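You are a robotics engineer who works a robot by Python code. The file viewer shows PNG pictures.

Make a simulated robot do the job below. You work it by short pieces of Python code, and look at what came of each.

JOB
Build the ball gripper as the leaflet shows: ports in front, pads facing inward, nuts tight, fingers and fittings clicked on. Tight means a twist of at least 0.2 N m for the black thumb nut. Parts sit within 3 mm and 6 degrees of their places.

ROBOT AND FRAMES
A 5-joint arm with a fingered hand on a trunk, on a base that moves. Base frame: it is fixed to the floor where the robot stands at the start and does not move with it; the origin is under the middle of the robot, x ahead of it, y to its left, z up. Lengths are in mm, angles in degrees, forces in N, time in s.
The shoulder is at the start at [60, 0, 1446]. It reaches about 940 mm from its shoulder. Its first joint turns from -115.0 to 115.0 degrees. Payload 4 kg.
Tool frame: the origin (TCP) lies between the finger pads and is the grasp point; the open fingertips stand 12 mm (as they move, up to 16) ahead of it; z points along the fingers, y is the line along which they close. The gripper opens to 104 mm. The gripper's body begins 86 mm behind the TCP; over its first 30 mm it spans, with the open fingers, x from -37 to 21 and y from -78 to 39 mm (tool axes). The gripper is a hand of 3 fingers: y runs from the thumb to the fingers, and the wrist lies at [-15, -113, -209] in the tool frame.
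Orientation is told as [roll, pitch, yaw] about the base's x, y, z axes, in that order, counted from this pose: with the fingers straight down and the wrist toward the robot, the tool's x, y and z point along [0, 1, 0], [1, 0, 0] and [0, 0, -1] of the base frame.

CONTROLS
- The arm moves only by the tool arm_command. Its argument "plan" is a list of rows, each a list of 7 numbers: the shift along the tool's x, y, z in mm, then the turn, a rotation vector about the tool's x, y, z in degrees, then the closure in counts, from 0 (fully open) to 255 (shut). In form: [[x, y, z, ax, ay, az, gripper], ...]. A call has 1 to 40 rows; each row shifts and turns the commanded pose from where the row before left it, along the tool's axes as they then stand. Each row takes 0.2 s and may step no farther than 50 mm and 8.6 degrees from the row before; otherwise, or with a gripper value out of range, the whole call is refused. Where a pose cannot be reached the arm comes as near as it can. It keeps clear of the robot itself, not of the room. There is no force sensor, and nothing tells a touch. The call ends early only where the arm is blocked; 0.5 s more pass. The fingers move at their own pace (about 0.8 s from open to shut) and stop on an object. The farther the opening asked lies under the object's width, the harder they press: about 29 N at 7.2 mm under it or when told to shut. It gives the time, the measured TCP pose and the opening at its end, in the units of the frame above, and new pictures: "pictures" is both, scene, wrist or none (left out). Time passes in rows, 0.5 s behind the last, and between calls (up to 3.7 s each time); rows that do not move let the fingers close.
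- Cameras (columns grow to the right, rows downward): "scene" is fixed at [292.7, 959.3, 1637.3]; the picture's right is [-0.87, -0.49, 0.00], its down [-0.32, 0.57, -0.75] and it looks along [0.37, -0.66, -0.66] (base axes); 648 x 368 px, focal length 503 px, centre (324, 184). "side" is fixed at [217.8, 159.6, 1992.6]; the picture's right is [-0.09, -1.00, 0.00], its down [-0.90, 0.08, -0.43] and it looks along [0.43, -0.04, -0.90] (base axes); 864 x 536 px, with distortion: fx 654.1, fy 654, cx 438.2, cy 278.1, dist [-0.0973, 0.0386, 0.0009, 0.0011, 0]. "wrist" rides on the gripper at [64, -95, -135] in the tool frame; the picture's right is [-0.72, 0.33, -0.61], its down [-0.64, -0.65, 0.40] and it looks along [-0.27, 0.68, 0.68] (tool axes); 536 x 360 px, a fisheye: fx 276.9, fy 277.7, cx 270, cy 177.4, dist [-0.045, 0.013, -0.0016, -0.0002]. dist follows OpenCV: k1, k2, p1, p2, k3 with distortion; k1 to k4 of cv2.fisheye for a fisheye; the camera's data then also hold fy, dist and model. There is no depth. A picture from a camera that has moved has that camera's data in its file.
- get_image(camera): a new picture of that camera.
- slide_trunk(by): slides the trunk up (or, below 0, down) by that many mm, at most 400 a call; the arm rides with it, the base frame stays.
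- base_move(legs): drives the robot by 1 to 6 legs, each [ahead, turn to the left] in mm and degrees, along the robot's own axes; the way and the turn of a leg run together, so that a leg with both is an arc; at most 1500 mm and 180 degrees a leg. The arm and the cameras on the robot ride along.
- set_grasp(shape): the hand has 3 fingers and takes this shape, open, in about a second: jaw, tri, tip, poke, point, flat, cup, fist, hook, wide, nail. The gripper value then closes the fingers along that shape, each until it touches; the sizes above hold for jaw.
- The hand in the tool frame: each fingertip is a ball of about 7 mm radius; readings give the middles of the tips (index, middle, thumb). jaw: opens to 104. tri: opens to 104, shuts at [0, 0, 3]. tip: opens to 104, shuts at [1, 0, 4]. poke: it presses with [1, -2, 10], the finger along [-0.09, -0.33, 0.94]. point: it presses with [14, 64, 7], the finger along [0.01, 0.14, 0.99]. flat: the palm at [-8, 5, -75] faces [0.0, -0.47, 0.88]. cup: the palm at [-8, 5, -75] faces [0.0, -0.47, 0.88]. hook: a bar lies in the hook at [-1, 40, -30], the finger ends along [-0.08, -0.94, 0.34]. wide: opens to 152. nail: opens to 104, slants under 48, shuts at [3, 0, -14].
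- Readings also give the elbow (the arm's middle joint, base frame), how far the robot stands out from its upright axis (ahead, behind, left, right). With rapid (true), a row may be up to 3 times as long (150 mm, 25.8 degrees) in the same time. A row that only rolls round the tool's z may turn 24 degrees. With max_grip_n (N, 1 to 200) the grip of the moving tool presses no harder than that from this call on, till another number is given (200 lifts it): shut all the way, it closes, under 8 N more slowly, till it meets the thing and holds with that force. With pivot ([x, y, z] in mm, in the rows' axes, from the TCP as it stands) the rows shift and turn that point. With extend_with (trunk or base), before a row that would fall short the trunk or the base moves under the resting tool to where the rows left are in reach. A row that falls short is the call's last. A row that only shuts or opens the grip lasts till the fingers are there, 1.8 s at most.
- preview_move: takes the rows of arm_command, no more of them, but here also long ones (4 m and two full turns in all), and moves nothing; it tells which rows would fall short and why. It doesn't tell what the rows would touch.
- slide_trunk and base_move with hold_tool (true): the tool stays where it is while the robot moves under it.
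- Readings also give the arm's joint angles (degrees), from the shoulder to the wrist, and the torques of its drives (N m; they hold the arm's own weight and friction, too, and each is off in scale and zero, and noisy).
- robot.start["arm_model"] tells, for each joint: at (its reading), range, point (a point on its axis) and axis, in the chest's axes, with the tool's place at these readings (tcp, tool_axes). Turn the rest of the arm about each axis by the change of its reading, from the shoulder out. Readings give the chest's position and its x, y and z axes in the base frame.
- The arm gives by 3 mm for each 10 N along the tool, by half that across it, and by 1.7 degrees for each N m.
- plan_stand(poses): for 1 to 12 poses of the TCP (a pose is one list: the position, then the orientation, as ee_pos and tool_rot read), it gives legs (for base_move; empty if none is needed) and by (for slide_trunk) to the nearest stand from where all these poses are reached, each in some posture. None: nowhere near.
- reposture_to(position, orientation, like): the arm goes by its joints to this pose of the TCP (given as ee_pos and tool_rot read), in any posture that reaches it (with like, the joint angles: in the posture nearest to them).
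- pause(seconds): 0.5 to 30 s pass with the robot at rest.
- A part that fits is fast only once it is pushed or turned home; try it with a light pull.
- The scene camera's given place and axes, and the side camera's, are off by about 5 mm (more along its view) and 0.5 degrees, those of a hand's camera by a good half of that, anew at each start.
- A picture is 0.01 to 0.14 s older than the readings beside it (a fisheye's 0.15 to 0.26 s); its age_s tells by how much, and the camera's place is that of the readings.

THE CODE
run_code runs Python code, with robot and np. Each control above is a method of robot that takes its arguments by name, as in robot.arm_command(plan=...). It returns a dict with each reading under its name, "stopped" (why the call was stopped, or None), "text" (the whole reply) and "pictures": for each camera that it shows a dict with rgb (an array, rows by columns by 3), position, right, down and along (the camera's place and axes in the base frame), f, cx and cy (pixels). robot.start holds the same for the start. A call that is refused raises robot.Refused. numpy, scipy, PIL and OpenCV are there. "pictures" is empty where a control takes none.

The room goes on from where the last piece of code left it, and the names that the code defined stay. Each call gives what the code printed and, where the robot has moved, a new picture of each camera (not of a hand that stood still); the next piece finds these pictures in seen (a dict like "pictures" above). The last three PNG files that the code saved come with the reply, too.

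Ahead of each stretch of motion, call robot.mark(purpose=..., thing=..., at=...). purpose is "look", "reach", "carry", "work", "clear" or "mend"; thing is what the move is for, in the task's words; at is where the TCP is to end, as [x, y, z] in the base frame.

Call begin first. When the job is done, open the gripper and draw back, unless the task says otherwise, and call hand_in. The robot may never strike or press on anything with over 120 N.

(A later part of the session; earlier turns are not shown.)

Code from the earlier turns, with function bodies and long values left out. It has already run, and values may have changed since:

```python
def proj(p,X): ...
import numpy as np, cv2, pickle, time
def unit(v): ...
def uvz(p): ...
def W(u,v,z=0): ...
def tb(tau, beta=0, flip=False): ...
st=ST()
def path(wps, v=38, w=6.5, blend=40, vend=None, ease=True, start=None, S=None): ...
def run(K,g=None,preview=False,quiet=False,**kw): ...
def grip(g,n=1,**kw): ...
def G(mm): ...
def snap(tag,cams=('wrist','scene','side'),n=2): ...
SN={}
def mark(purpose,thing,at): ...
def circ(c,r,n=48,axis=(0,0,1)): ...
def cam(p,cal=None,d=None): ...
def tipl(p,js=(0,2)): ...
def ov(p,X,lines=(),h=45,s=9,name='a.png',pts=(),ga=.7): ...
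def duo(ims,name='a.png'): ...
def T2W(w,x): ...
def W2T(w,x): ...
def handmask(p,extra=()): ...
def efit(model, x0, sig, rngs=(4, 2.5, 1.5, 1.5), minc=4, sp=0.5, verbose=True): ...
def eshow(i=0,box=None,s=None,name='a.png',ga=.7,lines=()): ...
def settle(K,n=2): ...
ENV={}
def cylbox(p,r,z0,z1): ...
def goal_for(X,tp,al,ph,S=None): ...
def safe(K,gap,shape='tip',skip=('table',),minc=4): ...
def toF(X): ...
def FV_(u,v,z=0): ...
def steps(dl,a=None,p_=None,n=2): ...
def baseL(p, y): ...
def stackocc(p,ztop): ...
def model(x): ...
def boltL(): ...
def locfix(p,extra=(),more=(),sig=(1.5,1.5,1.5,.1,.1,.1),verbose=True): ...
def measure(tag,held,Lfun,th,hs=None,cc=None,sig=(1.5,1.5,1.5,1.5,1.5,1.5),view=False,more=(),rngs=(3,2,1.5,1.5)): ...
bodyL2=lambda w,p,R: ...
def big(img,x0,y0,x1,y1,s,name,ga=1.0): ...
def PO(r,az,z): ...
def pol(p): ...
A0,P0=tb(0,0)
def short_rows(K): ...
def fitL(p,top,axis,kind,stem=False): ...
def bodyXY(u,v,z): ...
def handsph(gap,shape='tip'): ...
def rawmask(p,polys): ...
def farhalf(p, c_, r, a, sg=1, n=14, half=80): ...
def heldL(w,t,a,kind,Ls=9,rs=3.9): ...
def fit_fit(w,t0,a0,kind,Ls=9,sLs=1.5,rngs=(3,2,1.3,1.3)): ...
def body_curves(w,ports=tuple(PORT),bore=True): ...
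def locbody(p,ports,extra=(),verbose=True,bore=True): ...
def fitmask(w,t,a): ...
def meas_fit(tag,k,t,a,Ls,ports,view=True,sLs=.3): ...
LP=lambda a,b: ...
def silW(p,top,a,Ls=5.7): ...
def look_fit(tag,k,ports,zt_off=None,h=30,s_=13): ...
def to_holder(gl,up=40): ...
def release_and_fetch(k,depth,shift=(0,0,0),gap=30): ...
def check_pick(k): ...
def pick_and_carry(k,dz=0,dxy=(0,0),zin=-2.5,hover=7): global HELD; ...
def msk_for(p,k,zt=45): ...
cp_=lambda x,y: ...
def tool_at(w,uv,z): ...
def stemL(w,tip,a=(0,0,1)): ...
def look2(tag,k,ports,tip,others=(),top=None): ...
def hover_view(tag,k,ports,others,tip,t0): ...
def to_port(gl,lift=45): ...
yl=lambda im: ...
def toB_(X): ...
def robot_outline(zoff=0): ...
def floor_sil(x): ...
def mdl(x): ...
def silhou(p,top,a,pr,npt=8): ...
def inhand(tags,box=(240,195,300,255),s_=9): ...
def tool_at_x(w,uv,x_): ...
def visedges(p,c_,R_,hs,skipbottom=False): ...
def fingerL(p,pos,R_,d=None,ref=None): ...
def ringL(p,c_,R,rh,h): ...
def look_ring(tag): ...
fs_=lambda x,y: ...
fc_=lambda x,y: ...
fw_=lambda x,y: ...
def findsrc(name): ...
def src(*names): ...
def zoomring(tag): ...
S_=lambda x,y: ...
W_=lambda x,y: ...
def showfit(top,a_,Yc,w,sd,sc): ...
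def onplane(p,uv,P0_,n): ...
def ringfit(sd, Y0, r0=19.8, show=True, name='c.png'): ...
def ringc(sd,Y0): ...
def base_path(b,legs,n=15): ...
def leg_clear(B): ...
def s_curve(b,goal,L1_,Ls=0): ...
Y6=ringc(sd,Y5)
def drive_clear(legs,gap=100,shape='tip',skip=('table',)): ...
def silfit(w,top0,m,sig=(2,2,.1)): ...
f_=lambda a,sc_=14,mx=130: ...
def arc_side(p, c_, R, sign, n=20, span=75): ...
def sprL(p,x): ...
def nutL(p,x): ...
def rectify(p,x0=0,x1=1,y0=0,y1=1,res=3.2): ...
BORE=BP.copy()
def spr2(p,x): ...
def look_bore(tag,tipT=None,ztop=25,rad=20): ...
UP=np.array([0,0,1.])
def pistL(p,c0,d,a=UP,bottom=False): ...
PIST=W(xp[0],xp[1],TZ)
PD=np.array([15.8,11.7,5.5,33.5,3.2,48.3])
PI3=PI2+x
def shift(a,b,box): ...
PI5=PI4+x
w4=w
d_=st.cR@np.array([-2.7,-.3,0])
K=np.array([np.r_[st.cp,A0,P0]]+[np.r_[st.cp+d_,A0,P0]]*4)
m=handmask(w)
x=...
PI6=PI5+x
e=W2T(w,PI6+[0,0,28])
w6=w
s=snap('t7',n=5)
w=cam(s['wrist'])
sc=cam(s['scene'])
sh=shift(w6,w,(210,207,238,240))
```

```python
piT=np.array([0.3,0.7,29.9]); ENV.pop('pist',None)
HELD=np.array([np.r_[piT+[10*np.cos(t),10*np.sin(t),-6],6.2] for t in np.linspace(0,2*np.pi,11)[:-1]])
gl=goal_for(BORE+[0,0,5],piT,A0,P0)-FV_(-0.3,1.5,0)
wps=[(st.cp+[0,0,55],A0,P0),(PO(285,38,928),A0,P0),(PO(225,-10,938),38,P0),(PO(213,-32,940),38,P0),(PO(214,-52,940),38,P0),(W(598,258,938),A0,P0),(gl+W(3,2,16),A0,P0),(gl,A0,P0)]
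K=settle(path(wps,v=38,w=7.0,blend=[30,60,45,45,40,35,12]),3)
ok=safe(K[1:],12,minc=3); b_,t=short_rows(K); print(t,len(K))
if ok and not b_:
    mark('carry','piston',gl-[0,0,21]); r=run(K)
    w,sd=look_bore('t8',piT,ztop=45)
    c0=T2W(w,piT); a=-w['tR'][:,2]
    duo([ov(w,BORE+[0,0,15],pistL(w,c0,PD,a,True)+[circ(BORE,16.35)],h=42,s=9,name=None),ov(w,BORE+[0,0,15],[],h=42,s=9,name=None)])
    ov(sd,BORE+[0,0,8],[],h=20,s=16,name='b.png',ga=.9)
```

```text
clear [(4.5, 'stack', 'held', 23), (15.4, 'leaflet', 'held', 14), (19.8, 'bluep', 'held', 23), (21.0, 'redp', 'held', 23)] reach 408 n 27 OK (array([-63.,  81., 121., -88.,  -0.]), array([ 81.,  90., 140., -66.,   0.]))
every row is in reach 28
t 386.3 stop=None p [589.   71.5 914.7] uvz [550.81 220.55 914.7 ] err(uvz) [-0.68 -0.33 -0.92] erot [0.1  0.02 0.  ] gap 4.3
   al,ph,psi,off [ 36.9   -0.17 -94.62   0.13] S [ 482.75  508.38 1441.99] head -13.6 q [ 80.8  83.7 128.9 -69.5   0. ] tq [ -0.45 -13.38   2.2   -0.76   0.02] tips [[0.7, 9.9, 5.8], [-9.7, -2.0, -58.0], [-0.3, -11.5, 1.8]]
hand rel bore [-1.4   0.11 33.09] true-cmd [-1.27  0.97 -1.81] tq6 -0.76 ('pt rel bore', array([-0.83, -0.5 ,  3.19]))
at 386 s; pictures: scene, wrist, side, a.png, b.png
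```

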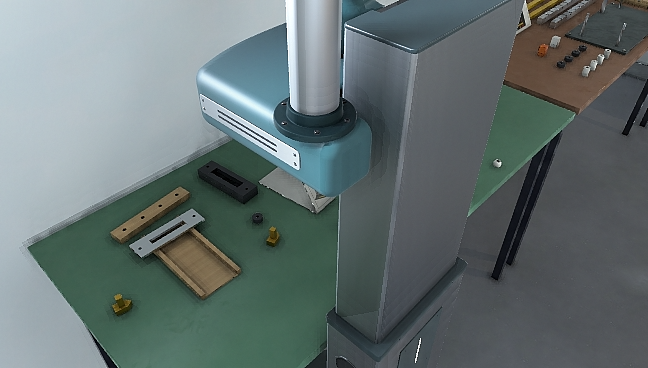

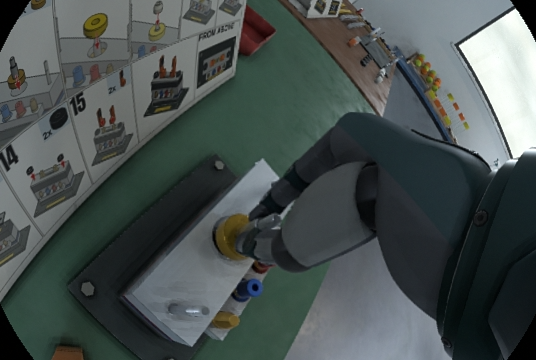

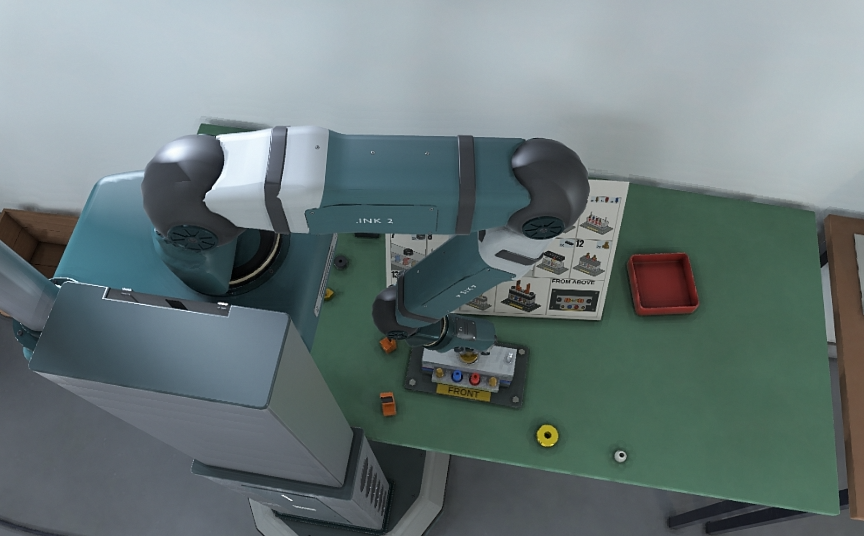

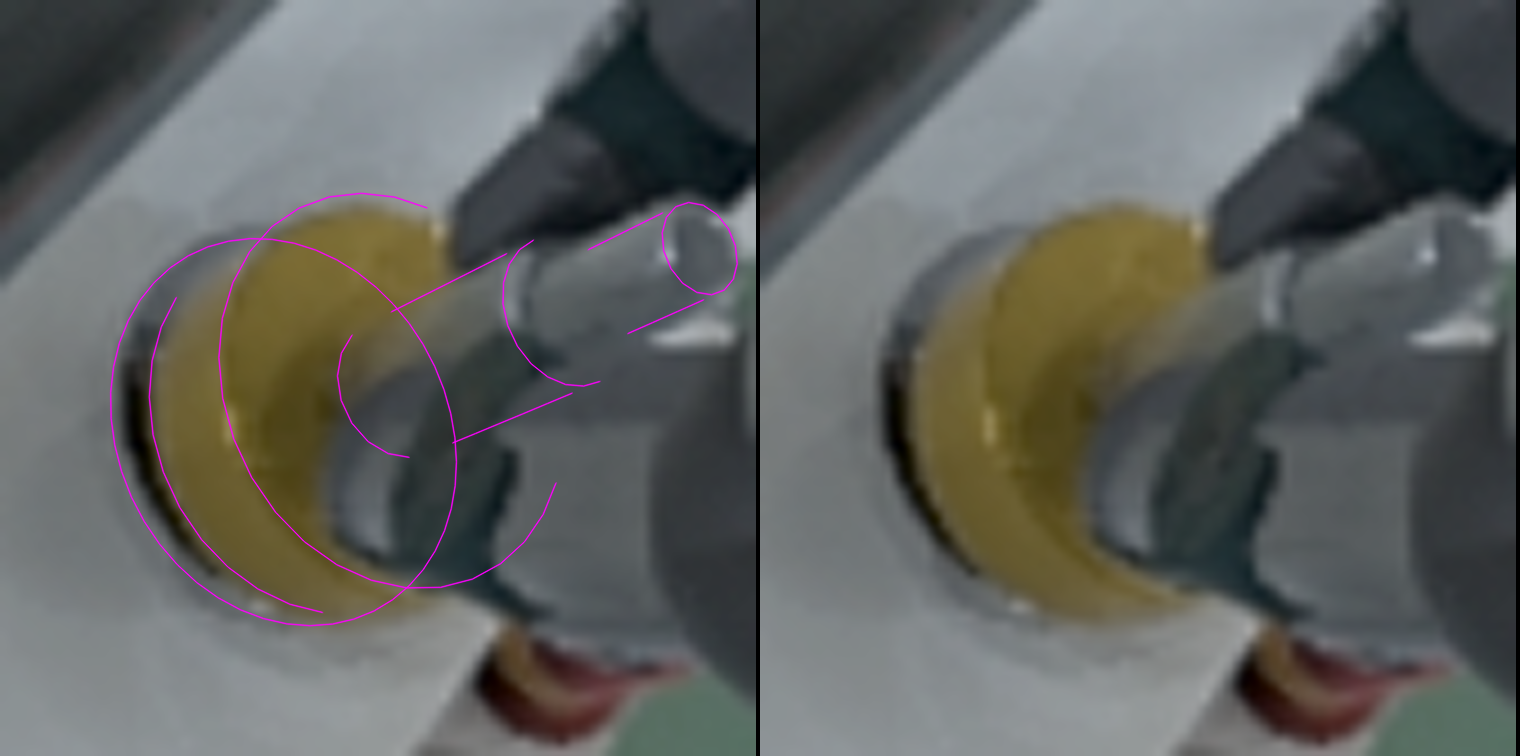

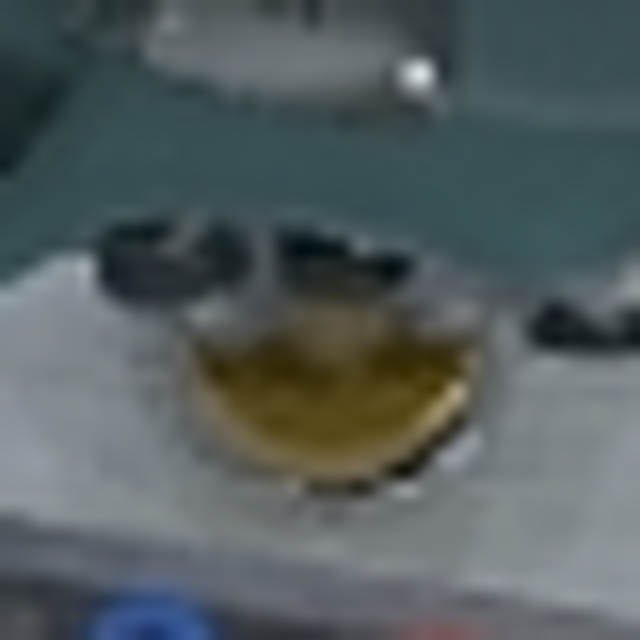

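```python
q0_=proj(w,BORE+[0,0,15])[0]; m=np.zeros(w['rgb'].shape[:2],np.uint8)
pp=lambda x,y:(int(q0_[0]-42)+x/9,int(q0_[1]-42)+y/9)
cv2.fillPoly(m,[np.round([pp(440,150),pp(440,290),pp(330,400),pp(305,500),pp(335,570),pp(470,610),pp(756,700),pp(756,310),pp(640,300),pp(640,150)]).astype(np.int32)],1)
def pL(x):
    c0=BORE+FV_(*x[:3]); a=unit(UP+FV_(x[3],x[4],0)); return [(w,[farhalf(w,c0+a*11.5,x[5],a,-1,30,125),farhalf(w,c0+a*.7,x[5],a,-1,20,80),circ(c0+a*48.3,3.2,16,axis=a)],m)]
x8=efit(pL,[-1.4,0.2,3.2,0,0,15.7],[1.5,1.5,.3,.04,.04,.3],rngs=(2,1.5,1.2,1.2),minc=2.5); im1=eshow(0,name=None,s=10)
xb=efit(lambda x:[(w,[farhalf(w,BORE+FV_(x[0],x[1],0),x[2],UP,-1,30,100)],m)],[0,0,16.35],[1,1,.5],rngs=(1.5,1.2),minc=2.5); im2=eshow(0,name=None,s=10)
duo([im1,im2])
w7=cam(SN['s7']['wrist']); xb7=efit(lambda x:[(w7,[circ(BORE+FV_(x[0],x[1],0),x[2],60)],handmask(w7))],[0,0,16.35],[1,1,.5],rngs=(1.5,1.2),minc=2.5); eshow(0,name='b.png')
```

```text
efit [-1.43  0.47  3.23 -0.01 -0.03 15.86] sd [0.18 0.25 0.29 0.01 0.01 0.12] n 53 med|e| 0.19
efit [-0.61 -1.72 17.09] sd [0.15 0.2  0.15] n 29 med|e| 0.16
efit [ 0.2  -1.5  16.39] sd [0.14 0.12 0.11] n 38 med|e| 0.18
at 386 s; pictures: a.png, b.png
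```

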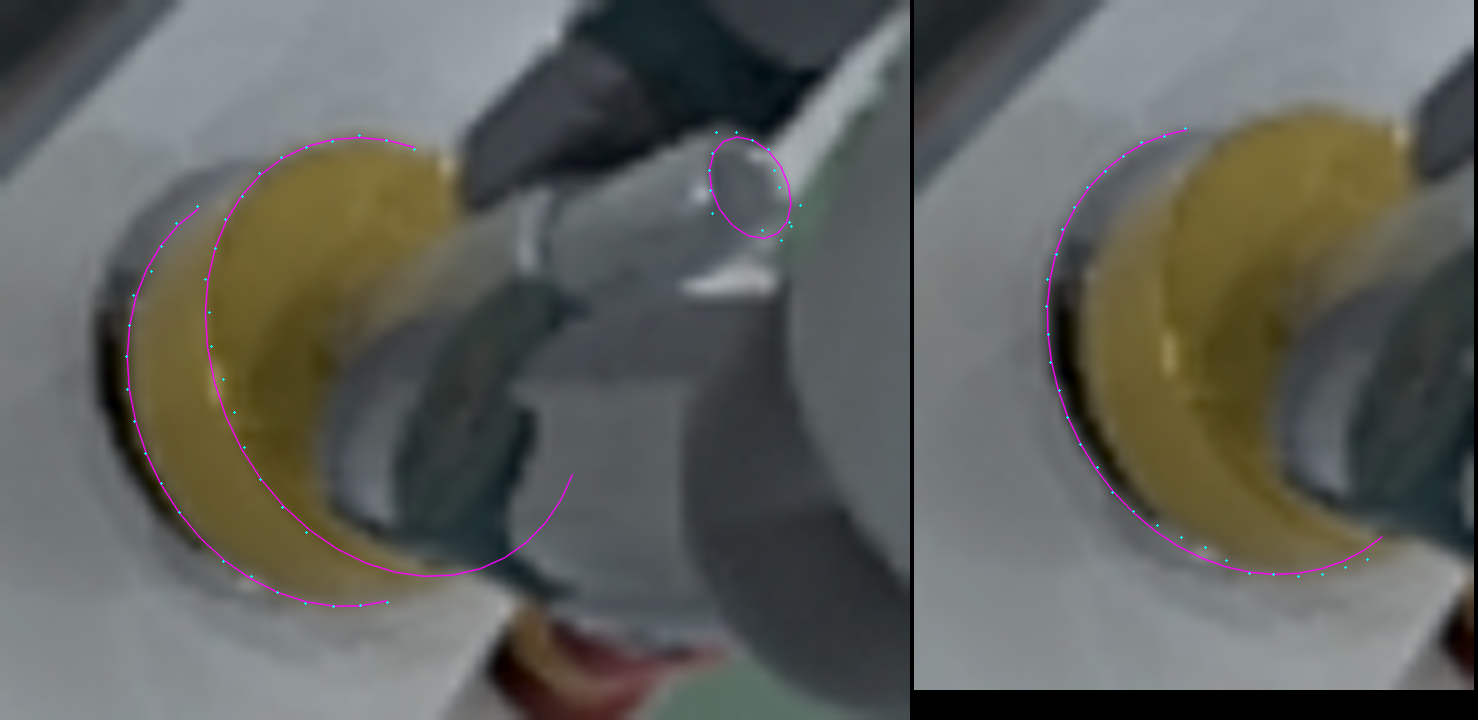

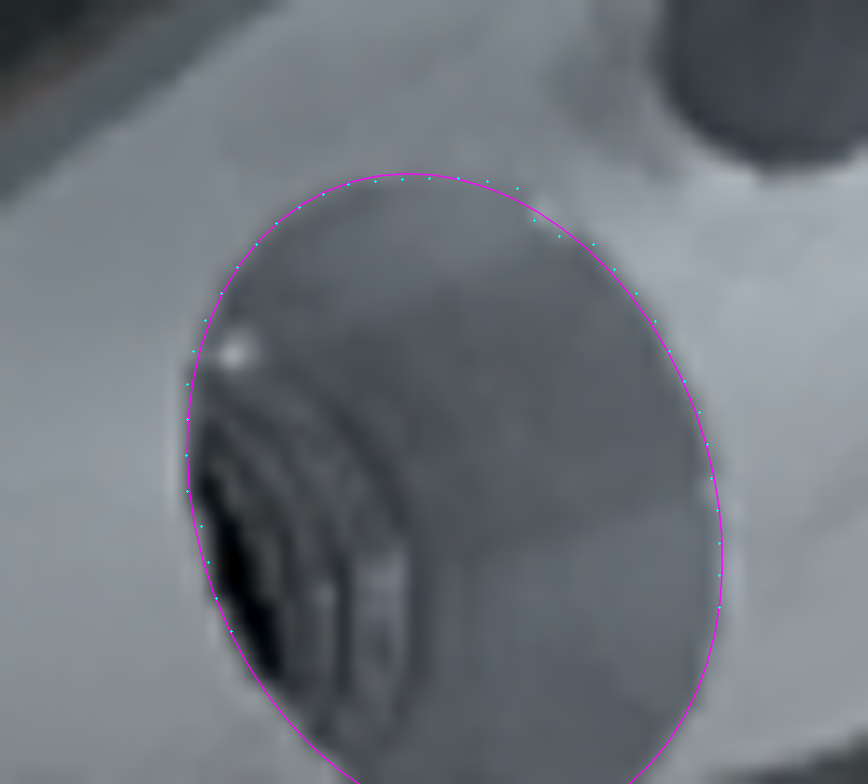

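```python
BORE0=BORE.copy(); BORE=BORE0+FV_(0.1,-1.5,0)
piT=W2T(w,BORE0+FV_(*x8[:3])); piA=w['tR'].T@unit(UP+FV_(x8[3],x8[4],0)); print(piT,piA)
a1,p1=tb(0,-1.2)
cur_pt=st.cp+st.cR@piT
gl=goal_for(cur_pt+FV_(1.8,-1.9,-1.6),piT,a1,p1)
mark('carry','piston',gl-[0,0,17]); r=run(settle(np.array([np.r_[gl,a1,p1]]),3))
w8_=w; w,sd=look_bore('t9',piT,ztop=45); print('disc shift in hand',shift(w8_,w,(222,212,240,245)))
def pL(x):
    c0=BORE+FV_(*x[:3]); a=unit(UP+FV_(x[3],x[4],0)); return [(w,[farhalf(w,c0+a*11.5,15.85,a,-1,30,125),farhalf(w,c0+a*.7,15.85,a,-1,20,80),circ(c0+a*48.3,3.2,16,axis=a)],m)]
x9=efit(pL,np.r_[toF(T2W(w,piT))-toF(BORE),0,0],[1.5,1.5,.3,.04,.04],rngs=(1.5,1.2,1.2),minc=2.5)
duo([ov(w,BORE+[0,0,10],pL(x9)[0][1]+[circ(BORE,16.4)],h=35,s=10,name=None),ov(w,BORE+[0,0,10],[],h=35,s=10,name=None)])
```

```text
[-0.11 -0.36 29.87] [-0.01  0.03 -1.  ]
t 387.2 stop=None p [591.6  69.7 911. ] uvz [553.79 219.48 911.  ] err(uvz) [ 0.61 -0.12 -3.02] erot [ 0.25 -0.26 -0.28] gap 4.3
   al,ph,psi,off [ 38.     0.44 -94.07   0.03] S [ 482.65  508.36 1442.  ] head -13.6 q [ 80.6  84.5 128.5 -71.1   0.3] tq [ -0.69 -13.71   1.98  -0.72   0.04] tips [[0.7, 9.9, 5.8], [-9.7, -2.0, -58.0], [-0.3, -11.5, 1.8]]
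hand rel bore [ 0.34  0.58 31.65] true-cmd [-1.12  1.23 -1.65] tq6 -0.72 ('pt rel bore', array([0.54, 0.43, 1.78]))
disc shift in hand [0.2  0.02]
efit [ 0.38  0.46  1.79 -0.   -0.02] sd [0.14 0.21 0.29 0.   0.01] n 54 med|e| 0.26
at 387 s; pictures: scene, wrist, side, a.png
```

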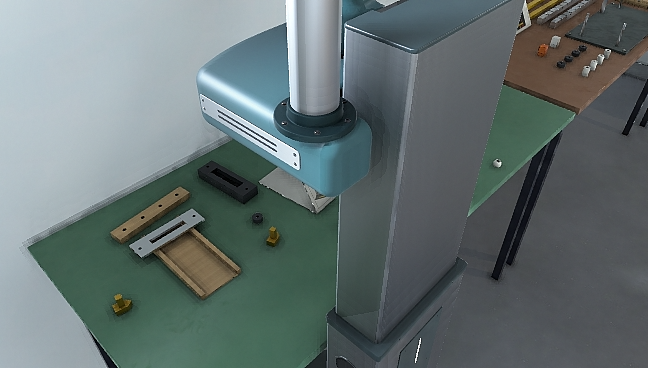

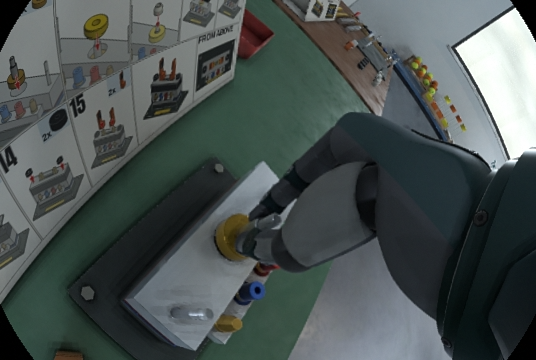

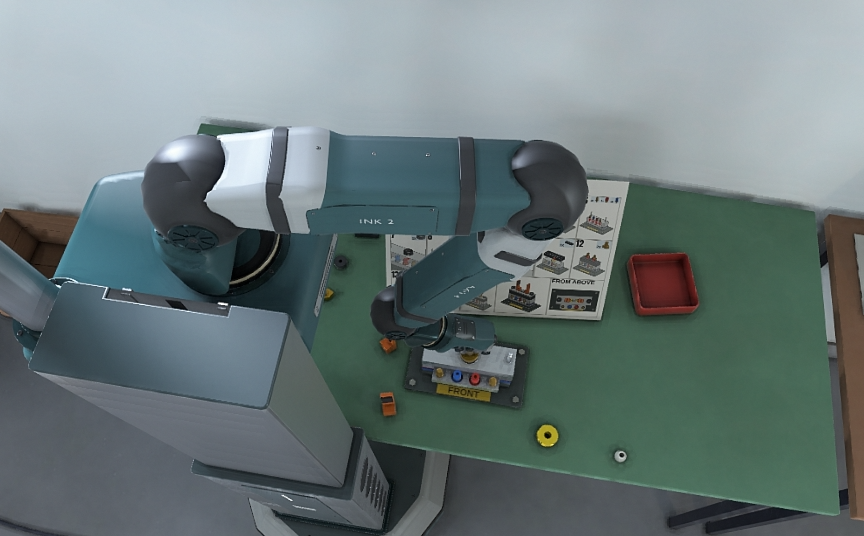

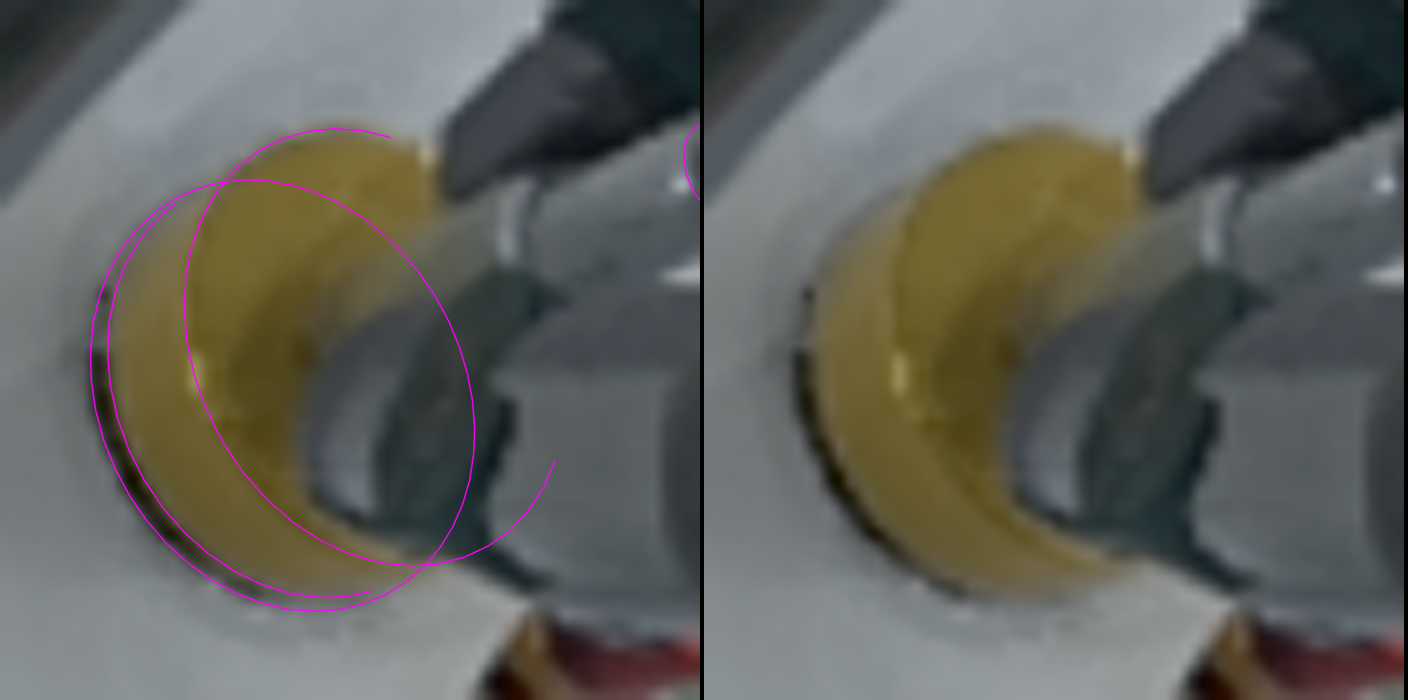

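```python
mark('carry','piston',st.cp+FV_(-.2,-.4,-17))
r=run(steps([(-.2,-.4,-1.5),(-.2,-.4,-3.5),(-.2,-.4,-5.5)],n=1))
if st.tq[5]<-0.35:
    r=run(steps([(0,0,-3),(0,0,-7),(0,0,-10),(0,0,-11.8)],n=2))
w,sd=look_bore('t10',piT,ztop=45)
duo([ov(w,BORE+[0,0,5],[circ(BORE,16.4)],h=35,s=10,name=None),ov(sd,BORE+[0,0,5],[],h=22,s=16,name=None)])
```

```text
t 388.1 stop=None p [590.6  68.4 908.5] uvz [553.15 217.96 908.5 ] err(uvz) [ 0.18 -1.23 -0.02] erot [ 0.02 -0.08 -0.32] gap 4.3
   al,ph,psi,off [ 38.2    0.41 -94.05  -0.2 ] S [ 482.62  508.46 1442.  ] head -13.6 q [ 80.7  85.1 127.8 -70.9   0.1] tq [ -0.52 -13.58   1.8   -0.8    0.05] tips [[0.7, 9.9, 5.8], [-9.7, -2.0, -58.0], [-0.3, -11.5, 1.8]]
t 389.4 stop=None p [590.2  69.9 897. ] uvz [552.38 219.31 897.  ] err(uvz) [-0.59  0.12  0.28] erot [ 0.23 -0.14 -0.32] gap 4.3
   al,ph,psi,off [ 38.     0.25 -94.34   0.06] S [ 482.65  508.36 1442.  ] head -13.6 q [ 80.8  87.1 125.8 -70.9   0.1] tq [ -0.21 -13.57   2.05  -0.74   0.01] tips [[0.7, 9.9, 5.8], [-9.7, -2.0, -58.0], [-0.3, -11.5, 1.8]]
hand rel bore [-0.44  0.04 16.16] true-cmd [-1.7   1.09  0.16] tq6 -0.74 ('pt rel bore', array([ -0.33,  -0.15, -13.71]))
at 389 s; pictures: scene, wrist, side, a.png
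```

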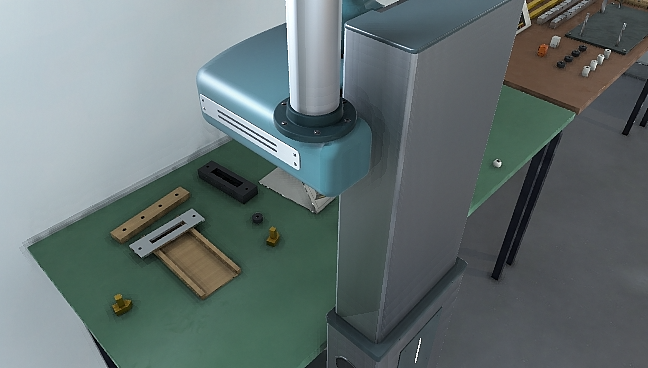

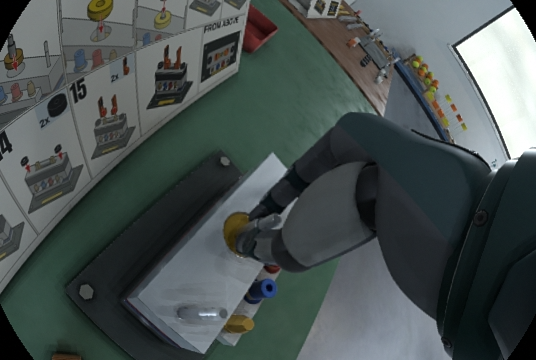

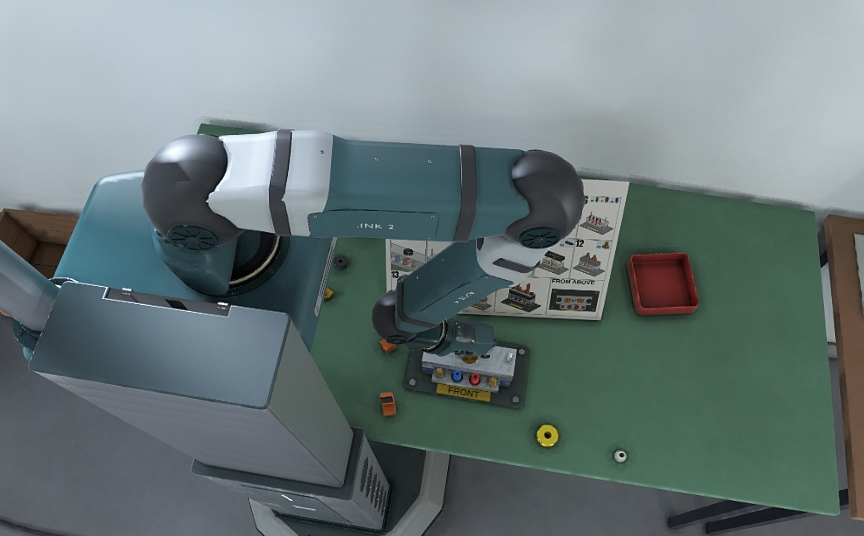

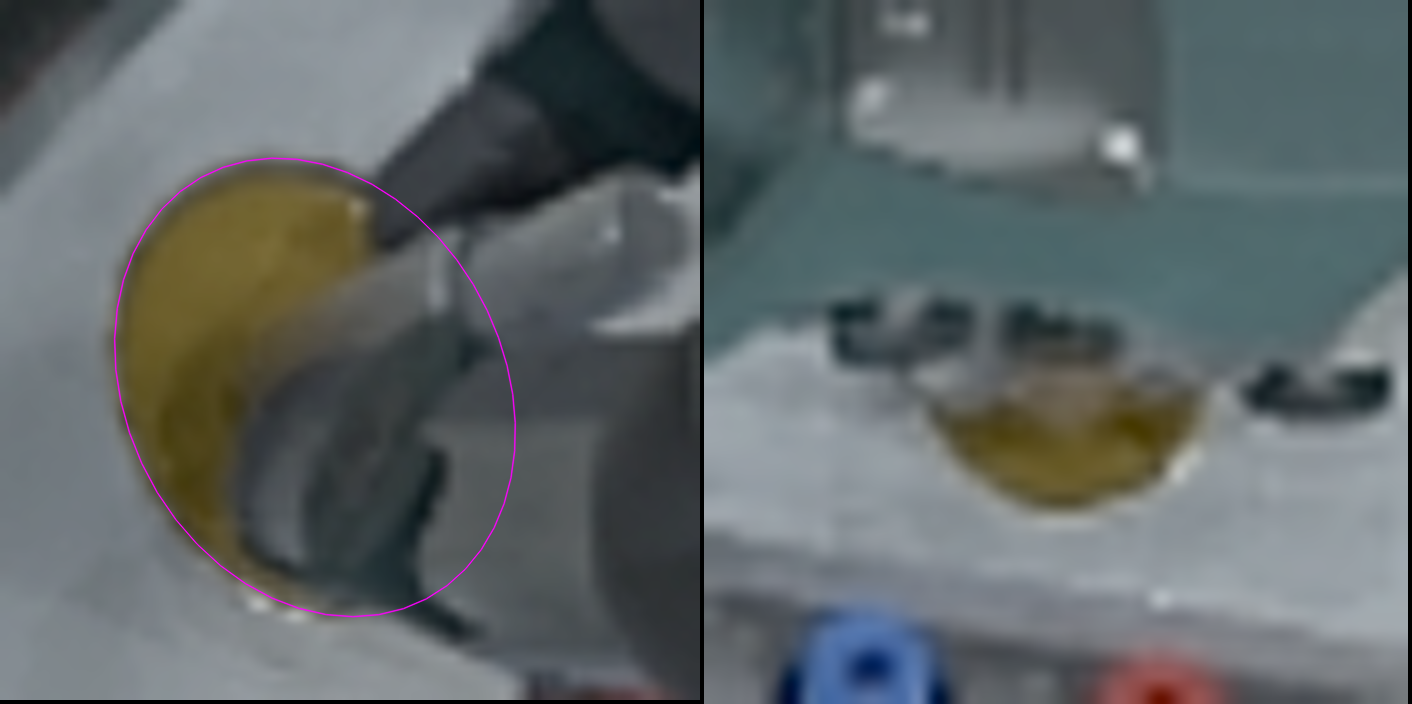

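```python
mark('clear','piston',st.cp+[0,0,-1.5])
r=run(steps([(0,0,-1.6)],n=2),g=[255,G(26),G(26)])
HELD=None
w,sd=look_bore('t11',ztop=45)
c0=BORE-[0,0,22]
duo([ov(w,BORE+[0,0,8],pistL(w,c0,PD)+[circ(BORE,16.4)],h=35,s=10,name=None),ov(w,BORE+[0,0,8],[],h=35,s=10,name=None)])
```

```text
t 391.1 stop=None p [589.2  69.5 894.4] uvz [551.52 218.67 894.4 ] err(uvz) [-1.46 -0.53 -0.72] erot [ 0.23 -0.14 -0.32] gap 24.6
   al,ph,psi,off [ 38.     0.01 -94.64   0.25] S [ 482.62  508.46 1442.  ] head -13.6 q [ 80.8  87.4 125.4 -70.9   0.1] tq [ -0.42 -12.96   2.13  -0.61   0.  ] tips [[-0.3, 20.8, 4.2], [-9.6, -3.9, -50.1], [0.1, -20.5, 3.5]]
hand rel bore [-0.37  0.04 14.18] true-cmd [-1.63  1.1  -0.22] tq6 -0.61
at 391 s; pictures: scene, wrist, side, a.png
```

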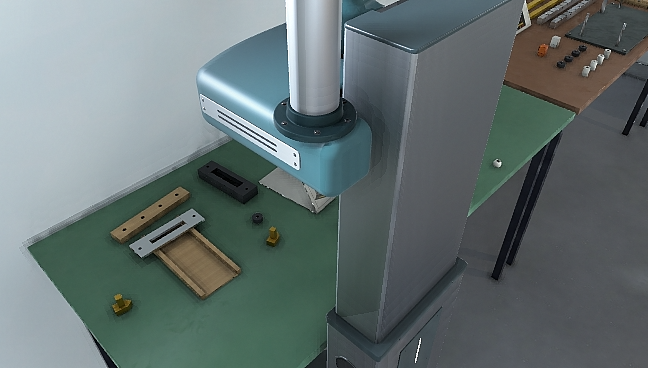

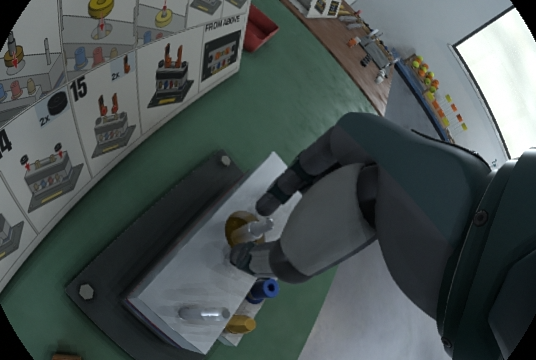

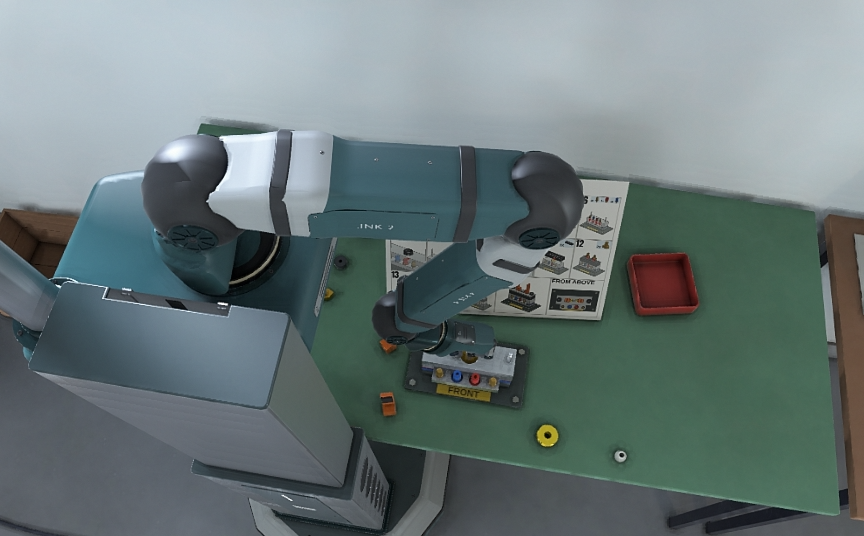

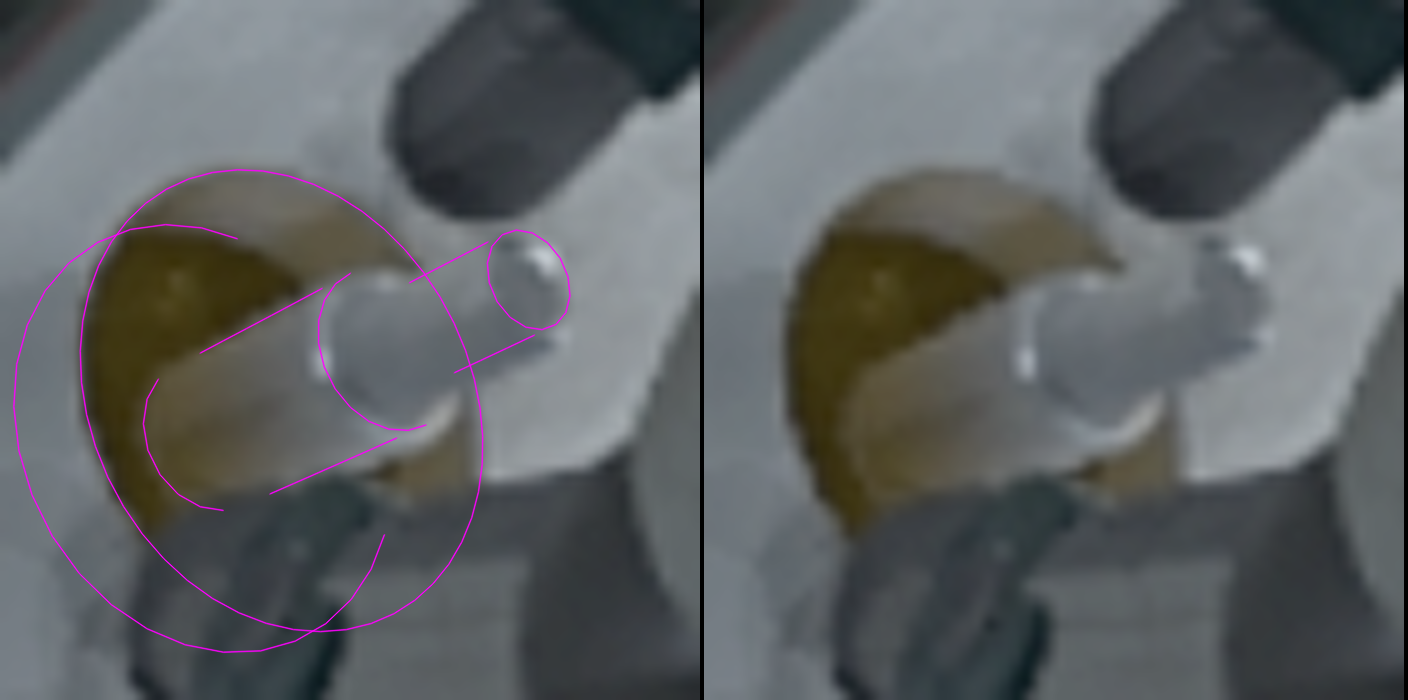

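```python
ENV['rod']=cylbox(BORE,6,880,908)
sd=cam(SN['t11']['side']); Y7=ringc(sd,Y6); Y7=W(448.0,59.4,815.7)
gl=goal_for(Y7-[0,0,3.2],[.5,.5,3.4],A0,P0)-FV_(0.3,1.8,0)
wps=[(st.cp+FV_(-5,0,30),A0,P0),(W(488,175,918),A0,P0),(gl+W(3,8,55),A0,P0),(gl+[0,0,22],A0,P0),(gl+[0,0,2.5],A0,P0)]
K=settle(path(wps,v=40,w=7,blend=[15,45,35,12]),3)
ok=safe(K[1:],54,minc=3,skip=('table','yel')); b_,t=short_rows(K); print(t,len(K))
def ringM(p,c_,R=19.3,a=UP,rh=6.3):
    return [circ(c_,R,60,axis=a),farhalf(p,c_-a*8.5,R,a,-1,20,60),circ(c_,rh,20,axis=a)]
if ok and not b_:
    mark('reach','yellow guide ring',gl); r=run(K,g=[G(26),G(30),G(42)]+[G(54)]*(len(K)-3))
    s=snap('u1',n=5); p=s['wrist']; w=locbody(p,(),[msk_for(p,'silR',25),msk_for(p,'red',25)],bore=False); m=handmask(w)
    print('true-cmd',uvz(w['tp']-st.cp))
    x=efit(lambda x:[(w,ringM(w,Y7+x[:3],x[3],rh=x[4]),m)],[0,0,0,19.3,6.2],[2,2,.3,.5,.5],rngs=(3,2,1.5,1.2),minc=2.5); Y8=Y7+x[:3]
    print('grip pt in tool',W2T(w,Y8-[0,0,3.2])); eshow(0,box=(195,180,305,285),s=8,lines=tipl(w))
```

```text
ring 90 [447.52  59.04] 0.48
clear [(12.3, 'studR', 'index', 0), (18.2, 'rod', 'thumb', 0), (22.9, 'baseplate', 'thumb', 7), (23.8, 'silRp', 'thumb', 2)] reach 535 n 11 OK (array([ 86.,  81.,  92., -67.,  -0.]), array([ 98.,  93., 129., -43.,  -0.]))
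every row is in reach 12
t 393.6 stop=None p [445.9 -60.9 819. ] uvz [446.57  55.8  819.  ] err(uvz) [-0.69 -2.35  0.6 ] erot [-0.    0.   -0.09] gap 52.0
   al,ph,psi,off [  37.      0.03 -111.36   -0.03] S [ 482.62  508.46 1442.  ] head -13.6 q [ 97.8  93.3  92.4 -42.8  -0.1] tq [ -0.42 -16.59  -0.87  -0.69   0.03] tips [[0.4, 33.7, 3.9], [-8.6, -3.6, -48.3], [0.3, -35.6, 2.0]]
efit [ 0.23  2.39 -0.89 -0.01 -0.02  0.02] sd [0.14 0.16 0.61 0.1  0.09 0.1 ] n 32 med|e| 0.25
true-cmd [-1.09  0.02 -0.29]
efit [ 1.29  0.37 -0.   18.75  6.3 ] sd [0.21 0.17 0.3  0.09 0.11] n 68 med|e| 0.38
grip pt in tool [ 2.74 -2.24  5.61]
at 394 s; pictures: scene, wrist, side, a.png
```

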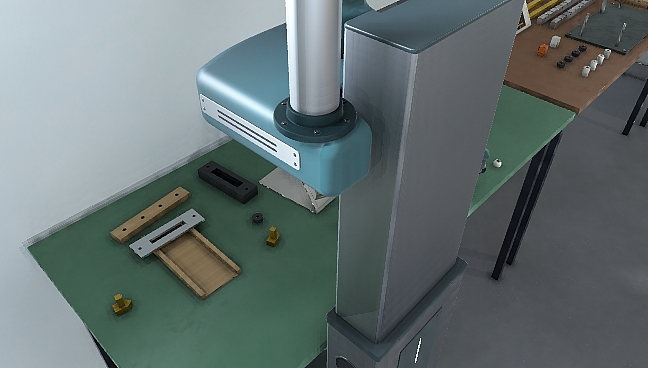

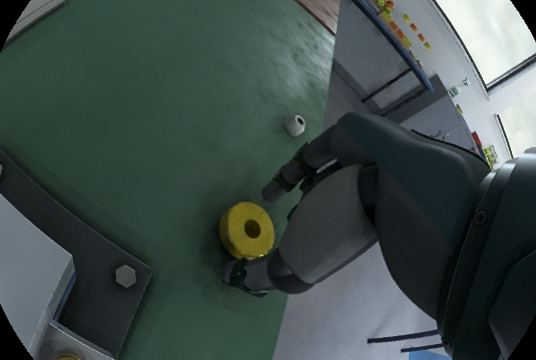

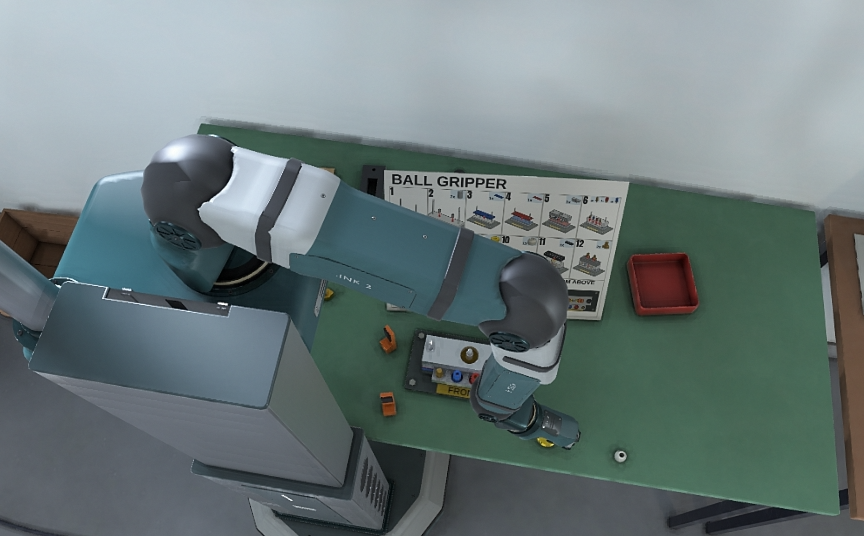

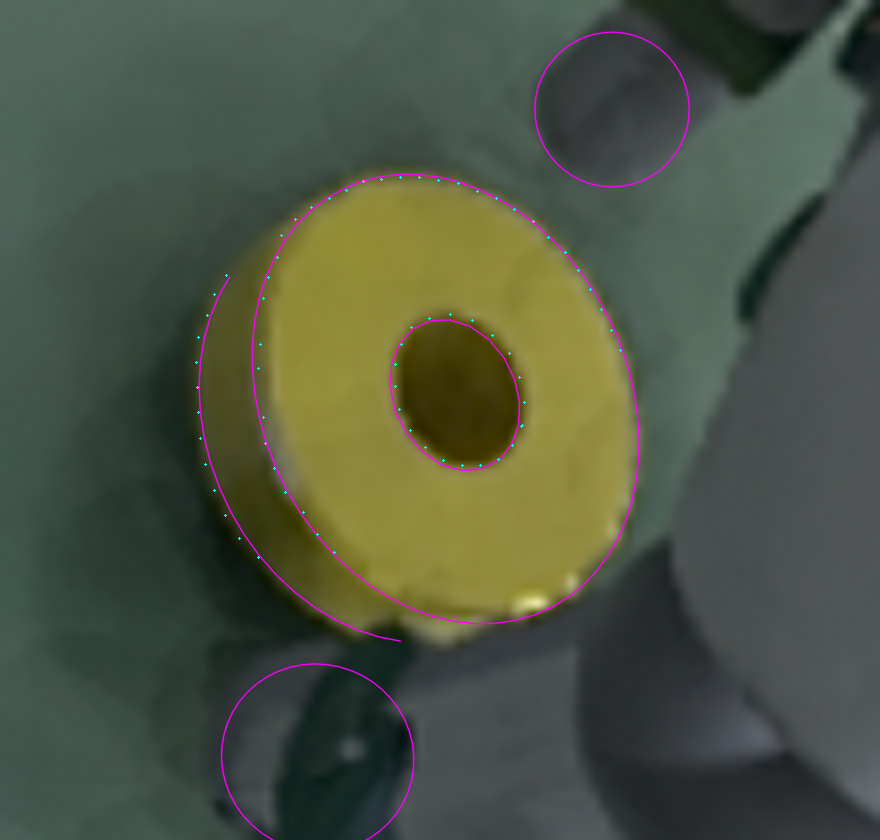

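```python
d_=st.cR@np.array([1.7,-1.5,3.4])
K=settle(np.array([np.r_[st.cp+d_*.7,A0,P0],np.r_[st.cp+d_,A0,P0]]),2)
mark('reach','yellow guide ring',K[-1,:3]); r=run(K,g=[G(54),G(50),G(48),G(48)])
s=snap('u2',('wrist',),n=4); p=s['wrist']; w=locbody(p,(),[msk_for(p,'silR',25),msk_for(p,'red',25)],bore=False); m=handmask(w)
def ringM(p,c_,R=18.9,a=UP,rh=6.4):
    return [circ(c_,R,60,axis=a),farhalf(p,c_-a*9.3,R+.2,a,-1,20,60),circ(c_,rh,20,axis=a)]
x=efit(lambda x:[(w,ringM(w,Y7+x[:3]),m)],[0,0,0],[1,1,1],rngs=(3,2,1.5,1.2),minc=2.5); Y8=Y7+x[:3]
e=W2T(w,Y8-[0,0,3.2]); print('true-cmd',uvz(w['tp']-st.cp),'grip pt in tool',e); im1=eshow(0,box=(200,180,305,285),s=7,lines=tipl(w),name='a.png')
if abs(e[0]-.5)<1.7 and 1.2<e[2]<4.6:
    w2=w; r=grip(255,max_grip_n=7)
    s=snap('u3',('wrist',),n=4); p=s['wrist']; p['d']=SN['u2']['wrist']['d']; p['tp'],p['tR']=SN['u2']['wrist']['tp'],SN['u2']['wrist']['tR']; w=cam(p); m=handmask(w)
    x=efit(lambda x:[(w,ringM(w,Y8+x[:3]),m)],[0,0,0],[2,2,.2],rngs=(3,2,1.5,1.2),minc=2.5); Y9=Y8+x[:3]
    ryT=W2T(w,Y9); print('ring top in tool',ryT); duo([im1,eshow(0,box=(200,180,305,285),s=7,name=None)])
```

```text
t 394.7 stop=None p [447.8 -59.2 815.6] uvz [447.97  57.93 815.6 ] err(uvz) [-1.15 -1.52  0.6 ] erot [-0.11 -0.09 -0.2 ] gap 48.2
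   al,ph,psi,off [  37.1     0.09 -111.26    0.06] S [ 482.65  508.36 1442.  ] head -13.6 q [ 97.6  93.9  91.8 -42.9   0.1] tq [ -0.32 -16.42  -1.2   -0.61   0.05] tips [[-0.4, 31.5, 4.7], [-8.4, -4.4, -47.2], [-0.2, -32.4, 3.1]]
efit [ 0.25  1.01 -0.57 -0.02 -0.06  0.04] sd [0.1  0.16 0.44 0.1  0.08 0.08] n 34 med|e| 0.29
efit [ 0.68 -0.22 -0.15] sd [0.3  0.27 0.52] n 57 med|e| 0.33
true-cmd [-1.17 -0.48  0.03] grip pt in tool [ 0.71 -0.48  2.69]
t 396.2 stop=None p [447.8 -59.1 815.6] uvz [447.94  58.03 815.6 ] err(uvz) [-1.18 -1.42  0.6 ] erot [-0.11 -0.09 -0.2 ] gap 33.7
   al,ph,psi,off [  37.1     0.08 -111.27    0.06] S [ 482.65  508.36 1442.  ] head -13.6 q [ 97.6  93.9  91.8 -42.9   0.1] tq [ -0.44 -16.47  -1.25  -0.62   0.02] tips [[0.6, 20.6, 4.0], [-7.6, -3.9, -52.6], [-0.6, -25.2, 2.8]]
efit [0.43 1.09 0.06] sd [0.13 0.16 0.19] n 41 med|e| 0.29
ring top in tool [ 0.72 -1.64 -0.57]
at 396 s; pictures: scene, wrist, side, a.png
```

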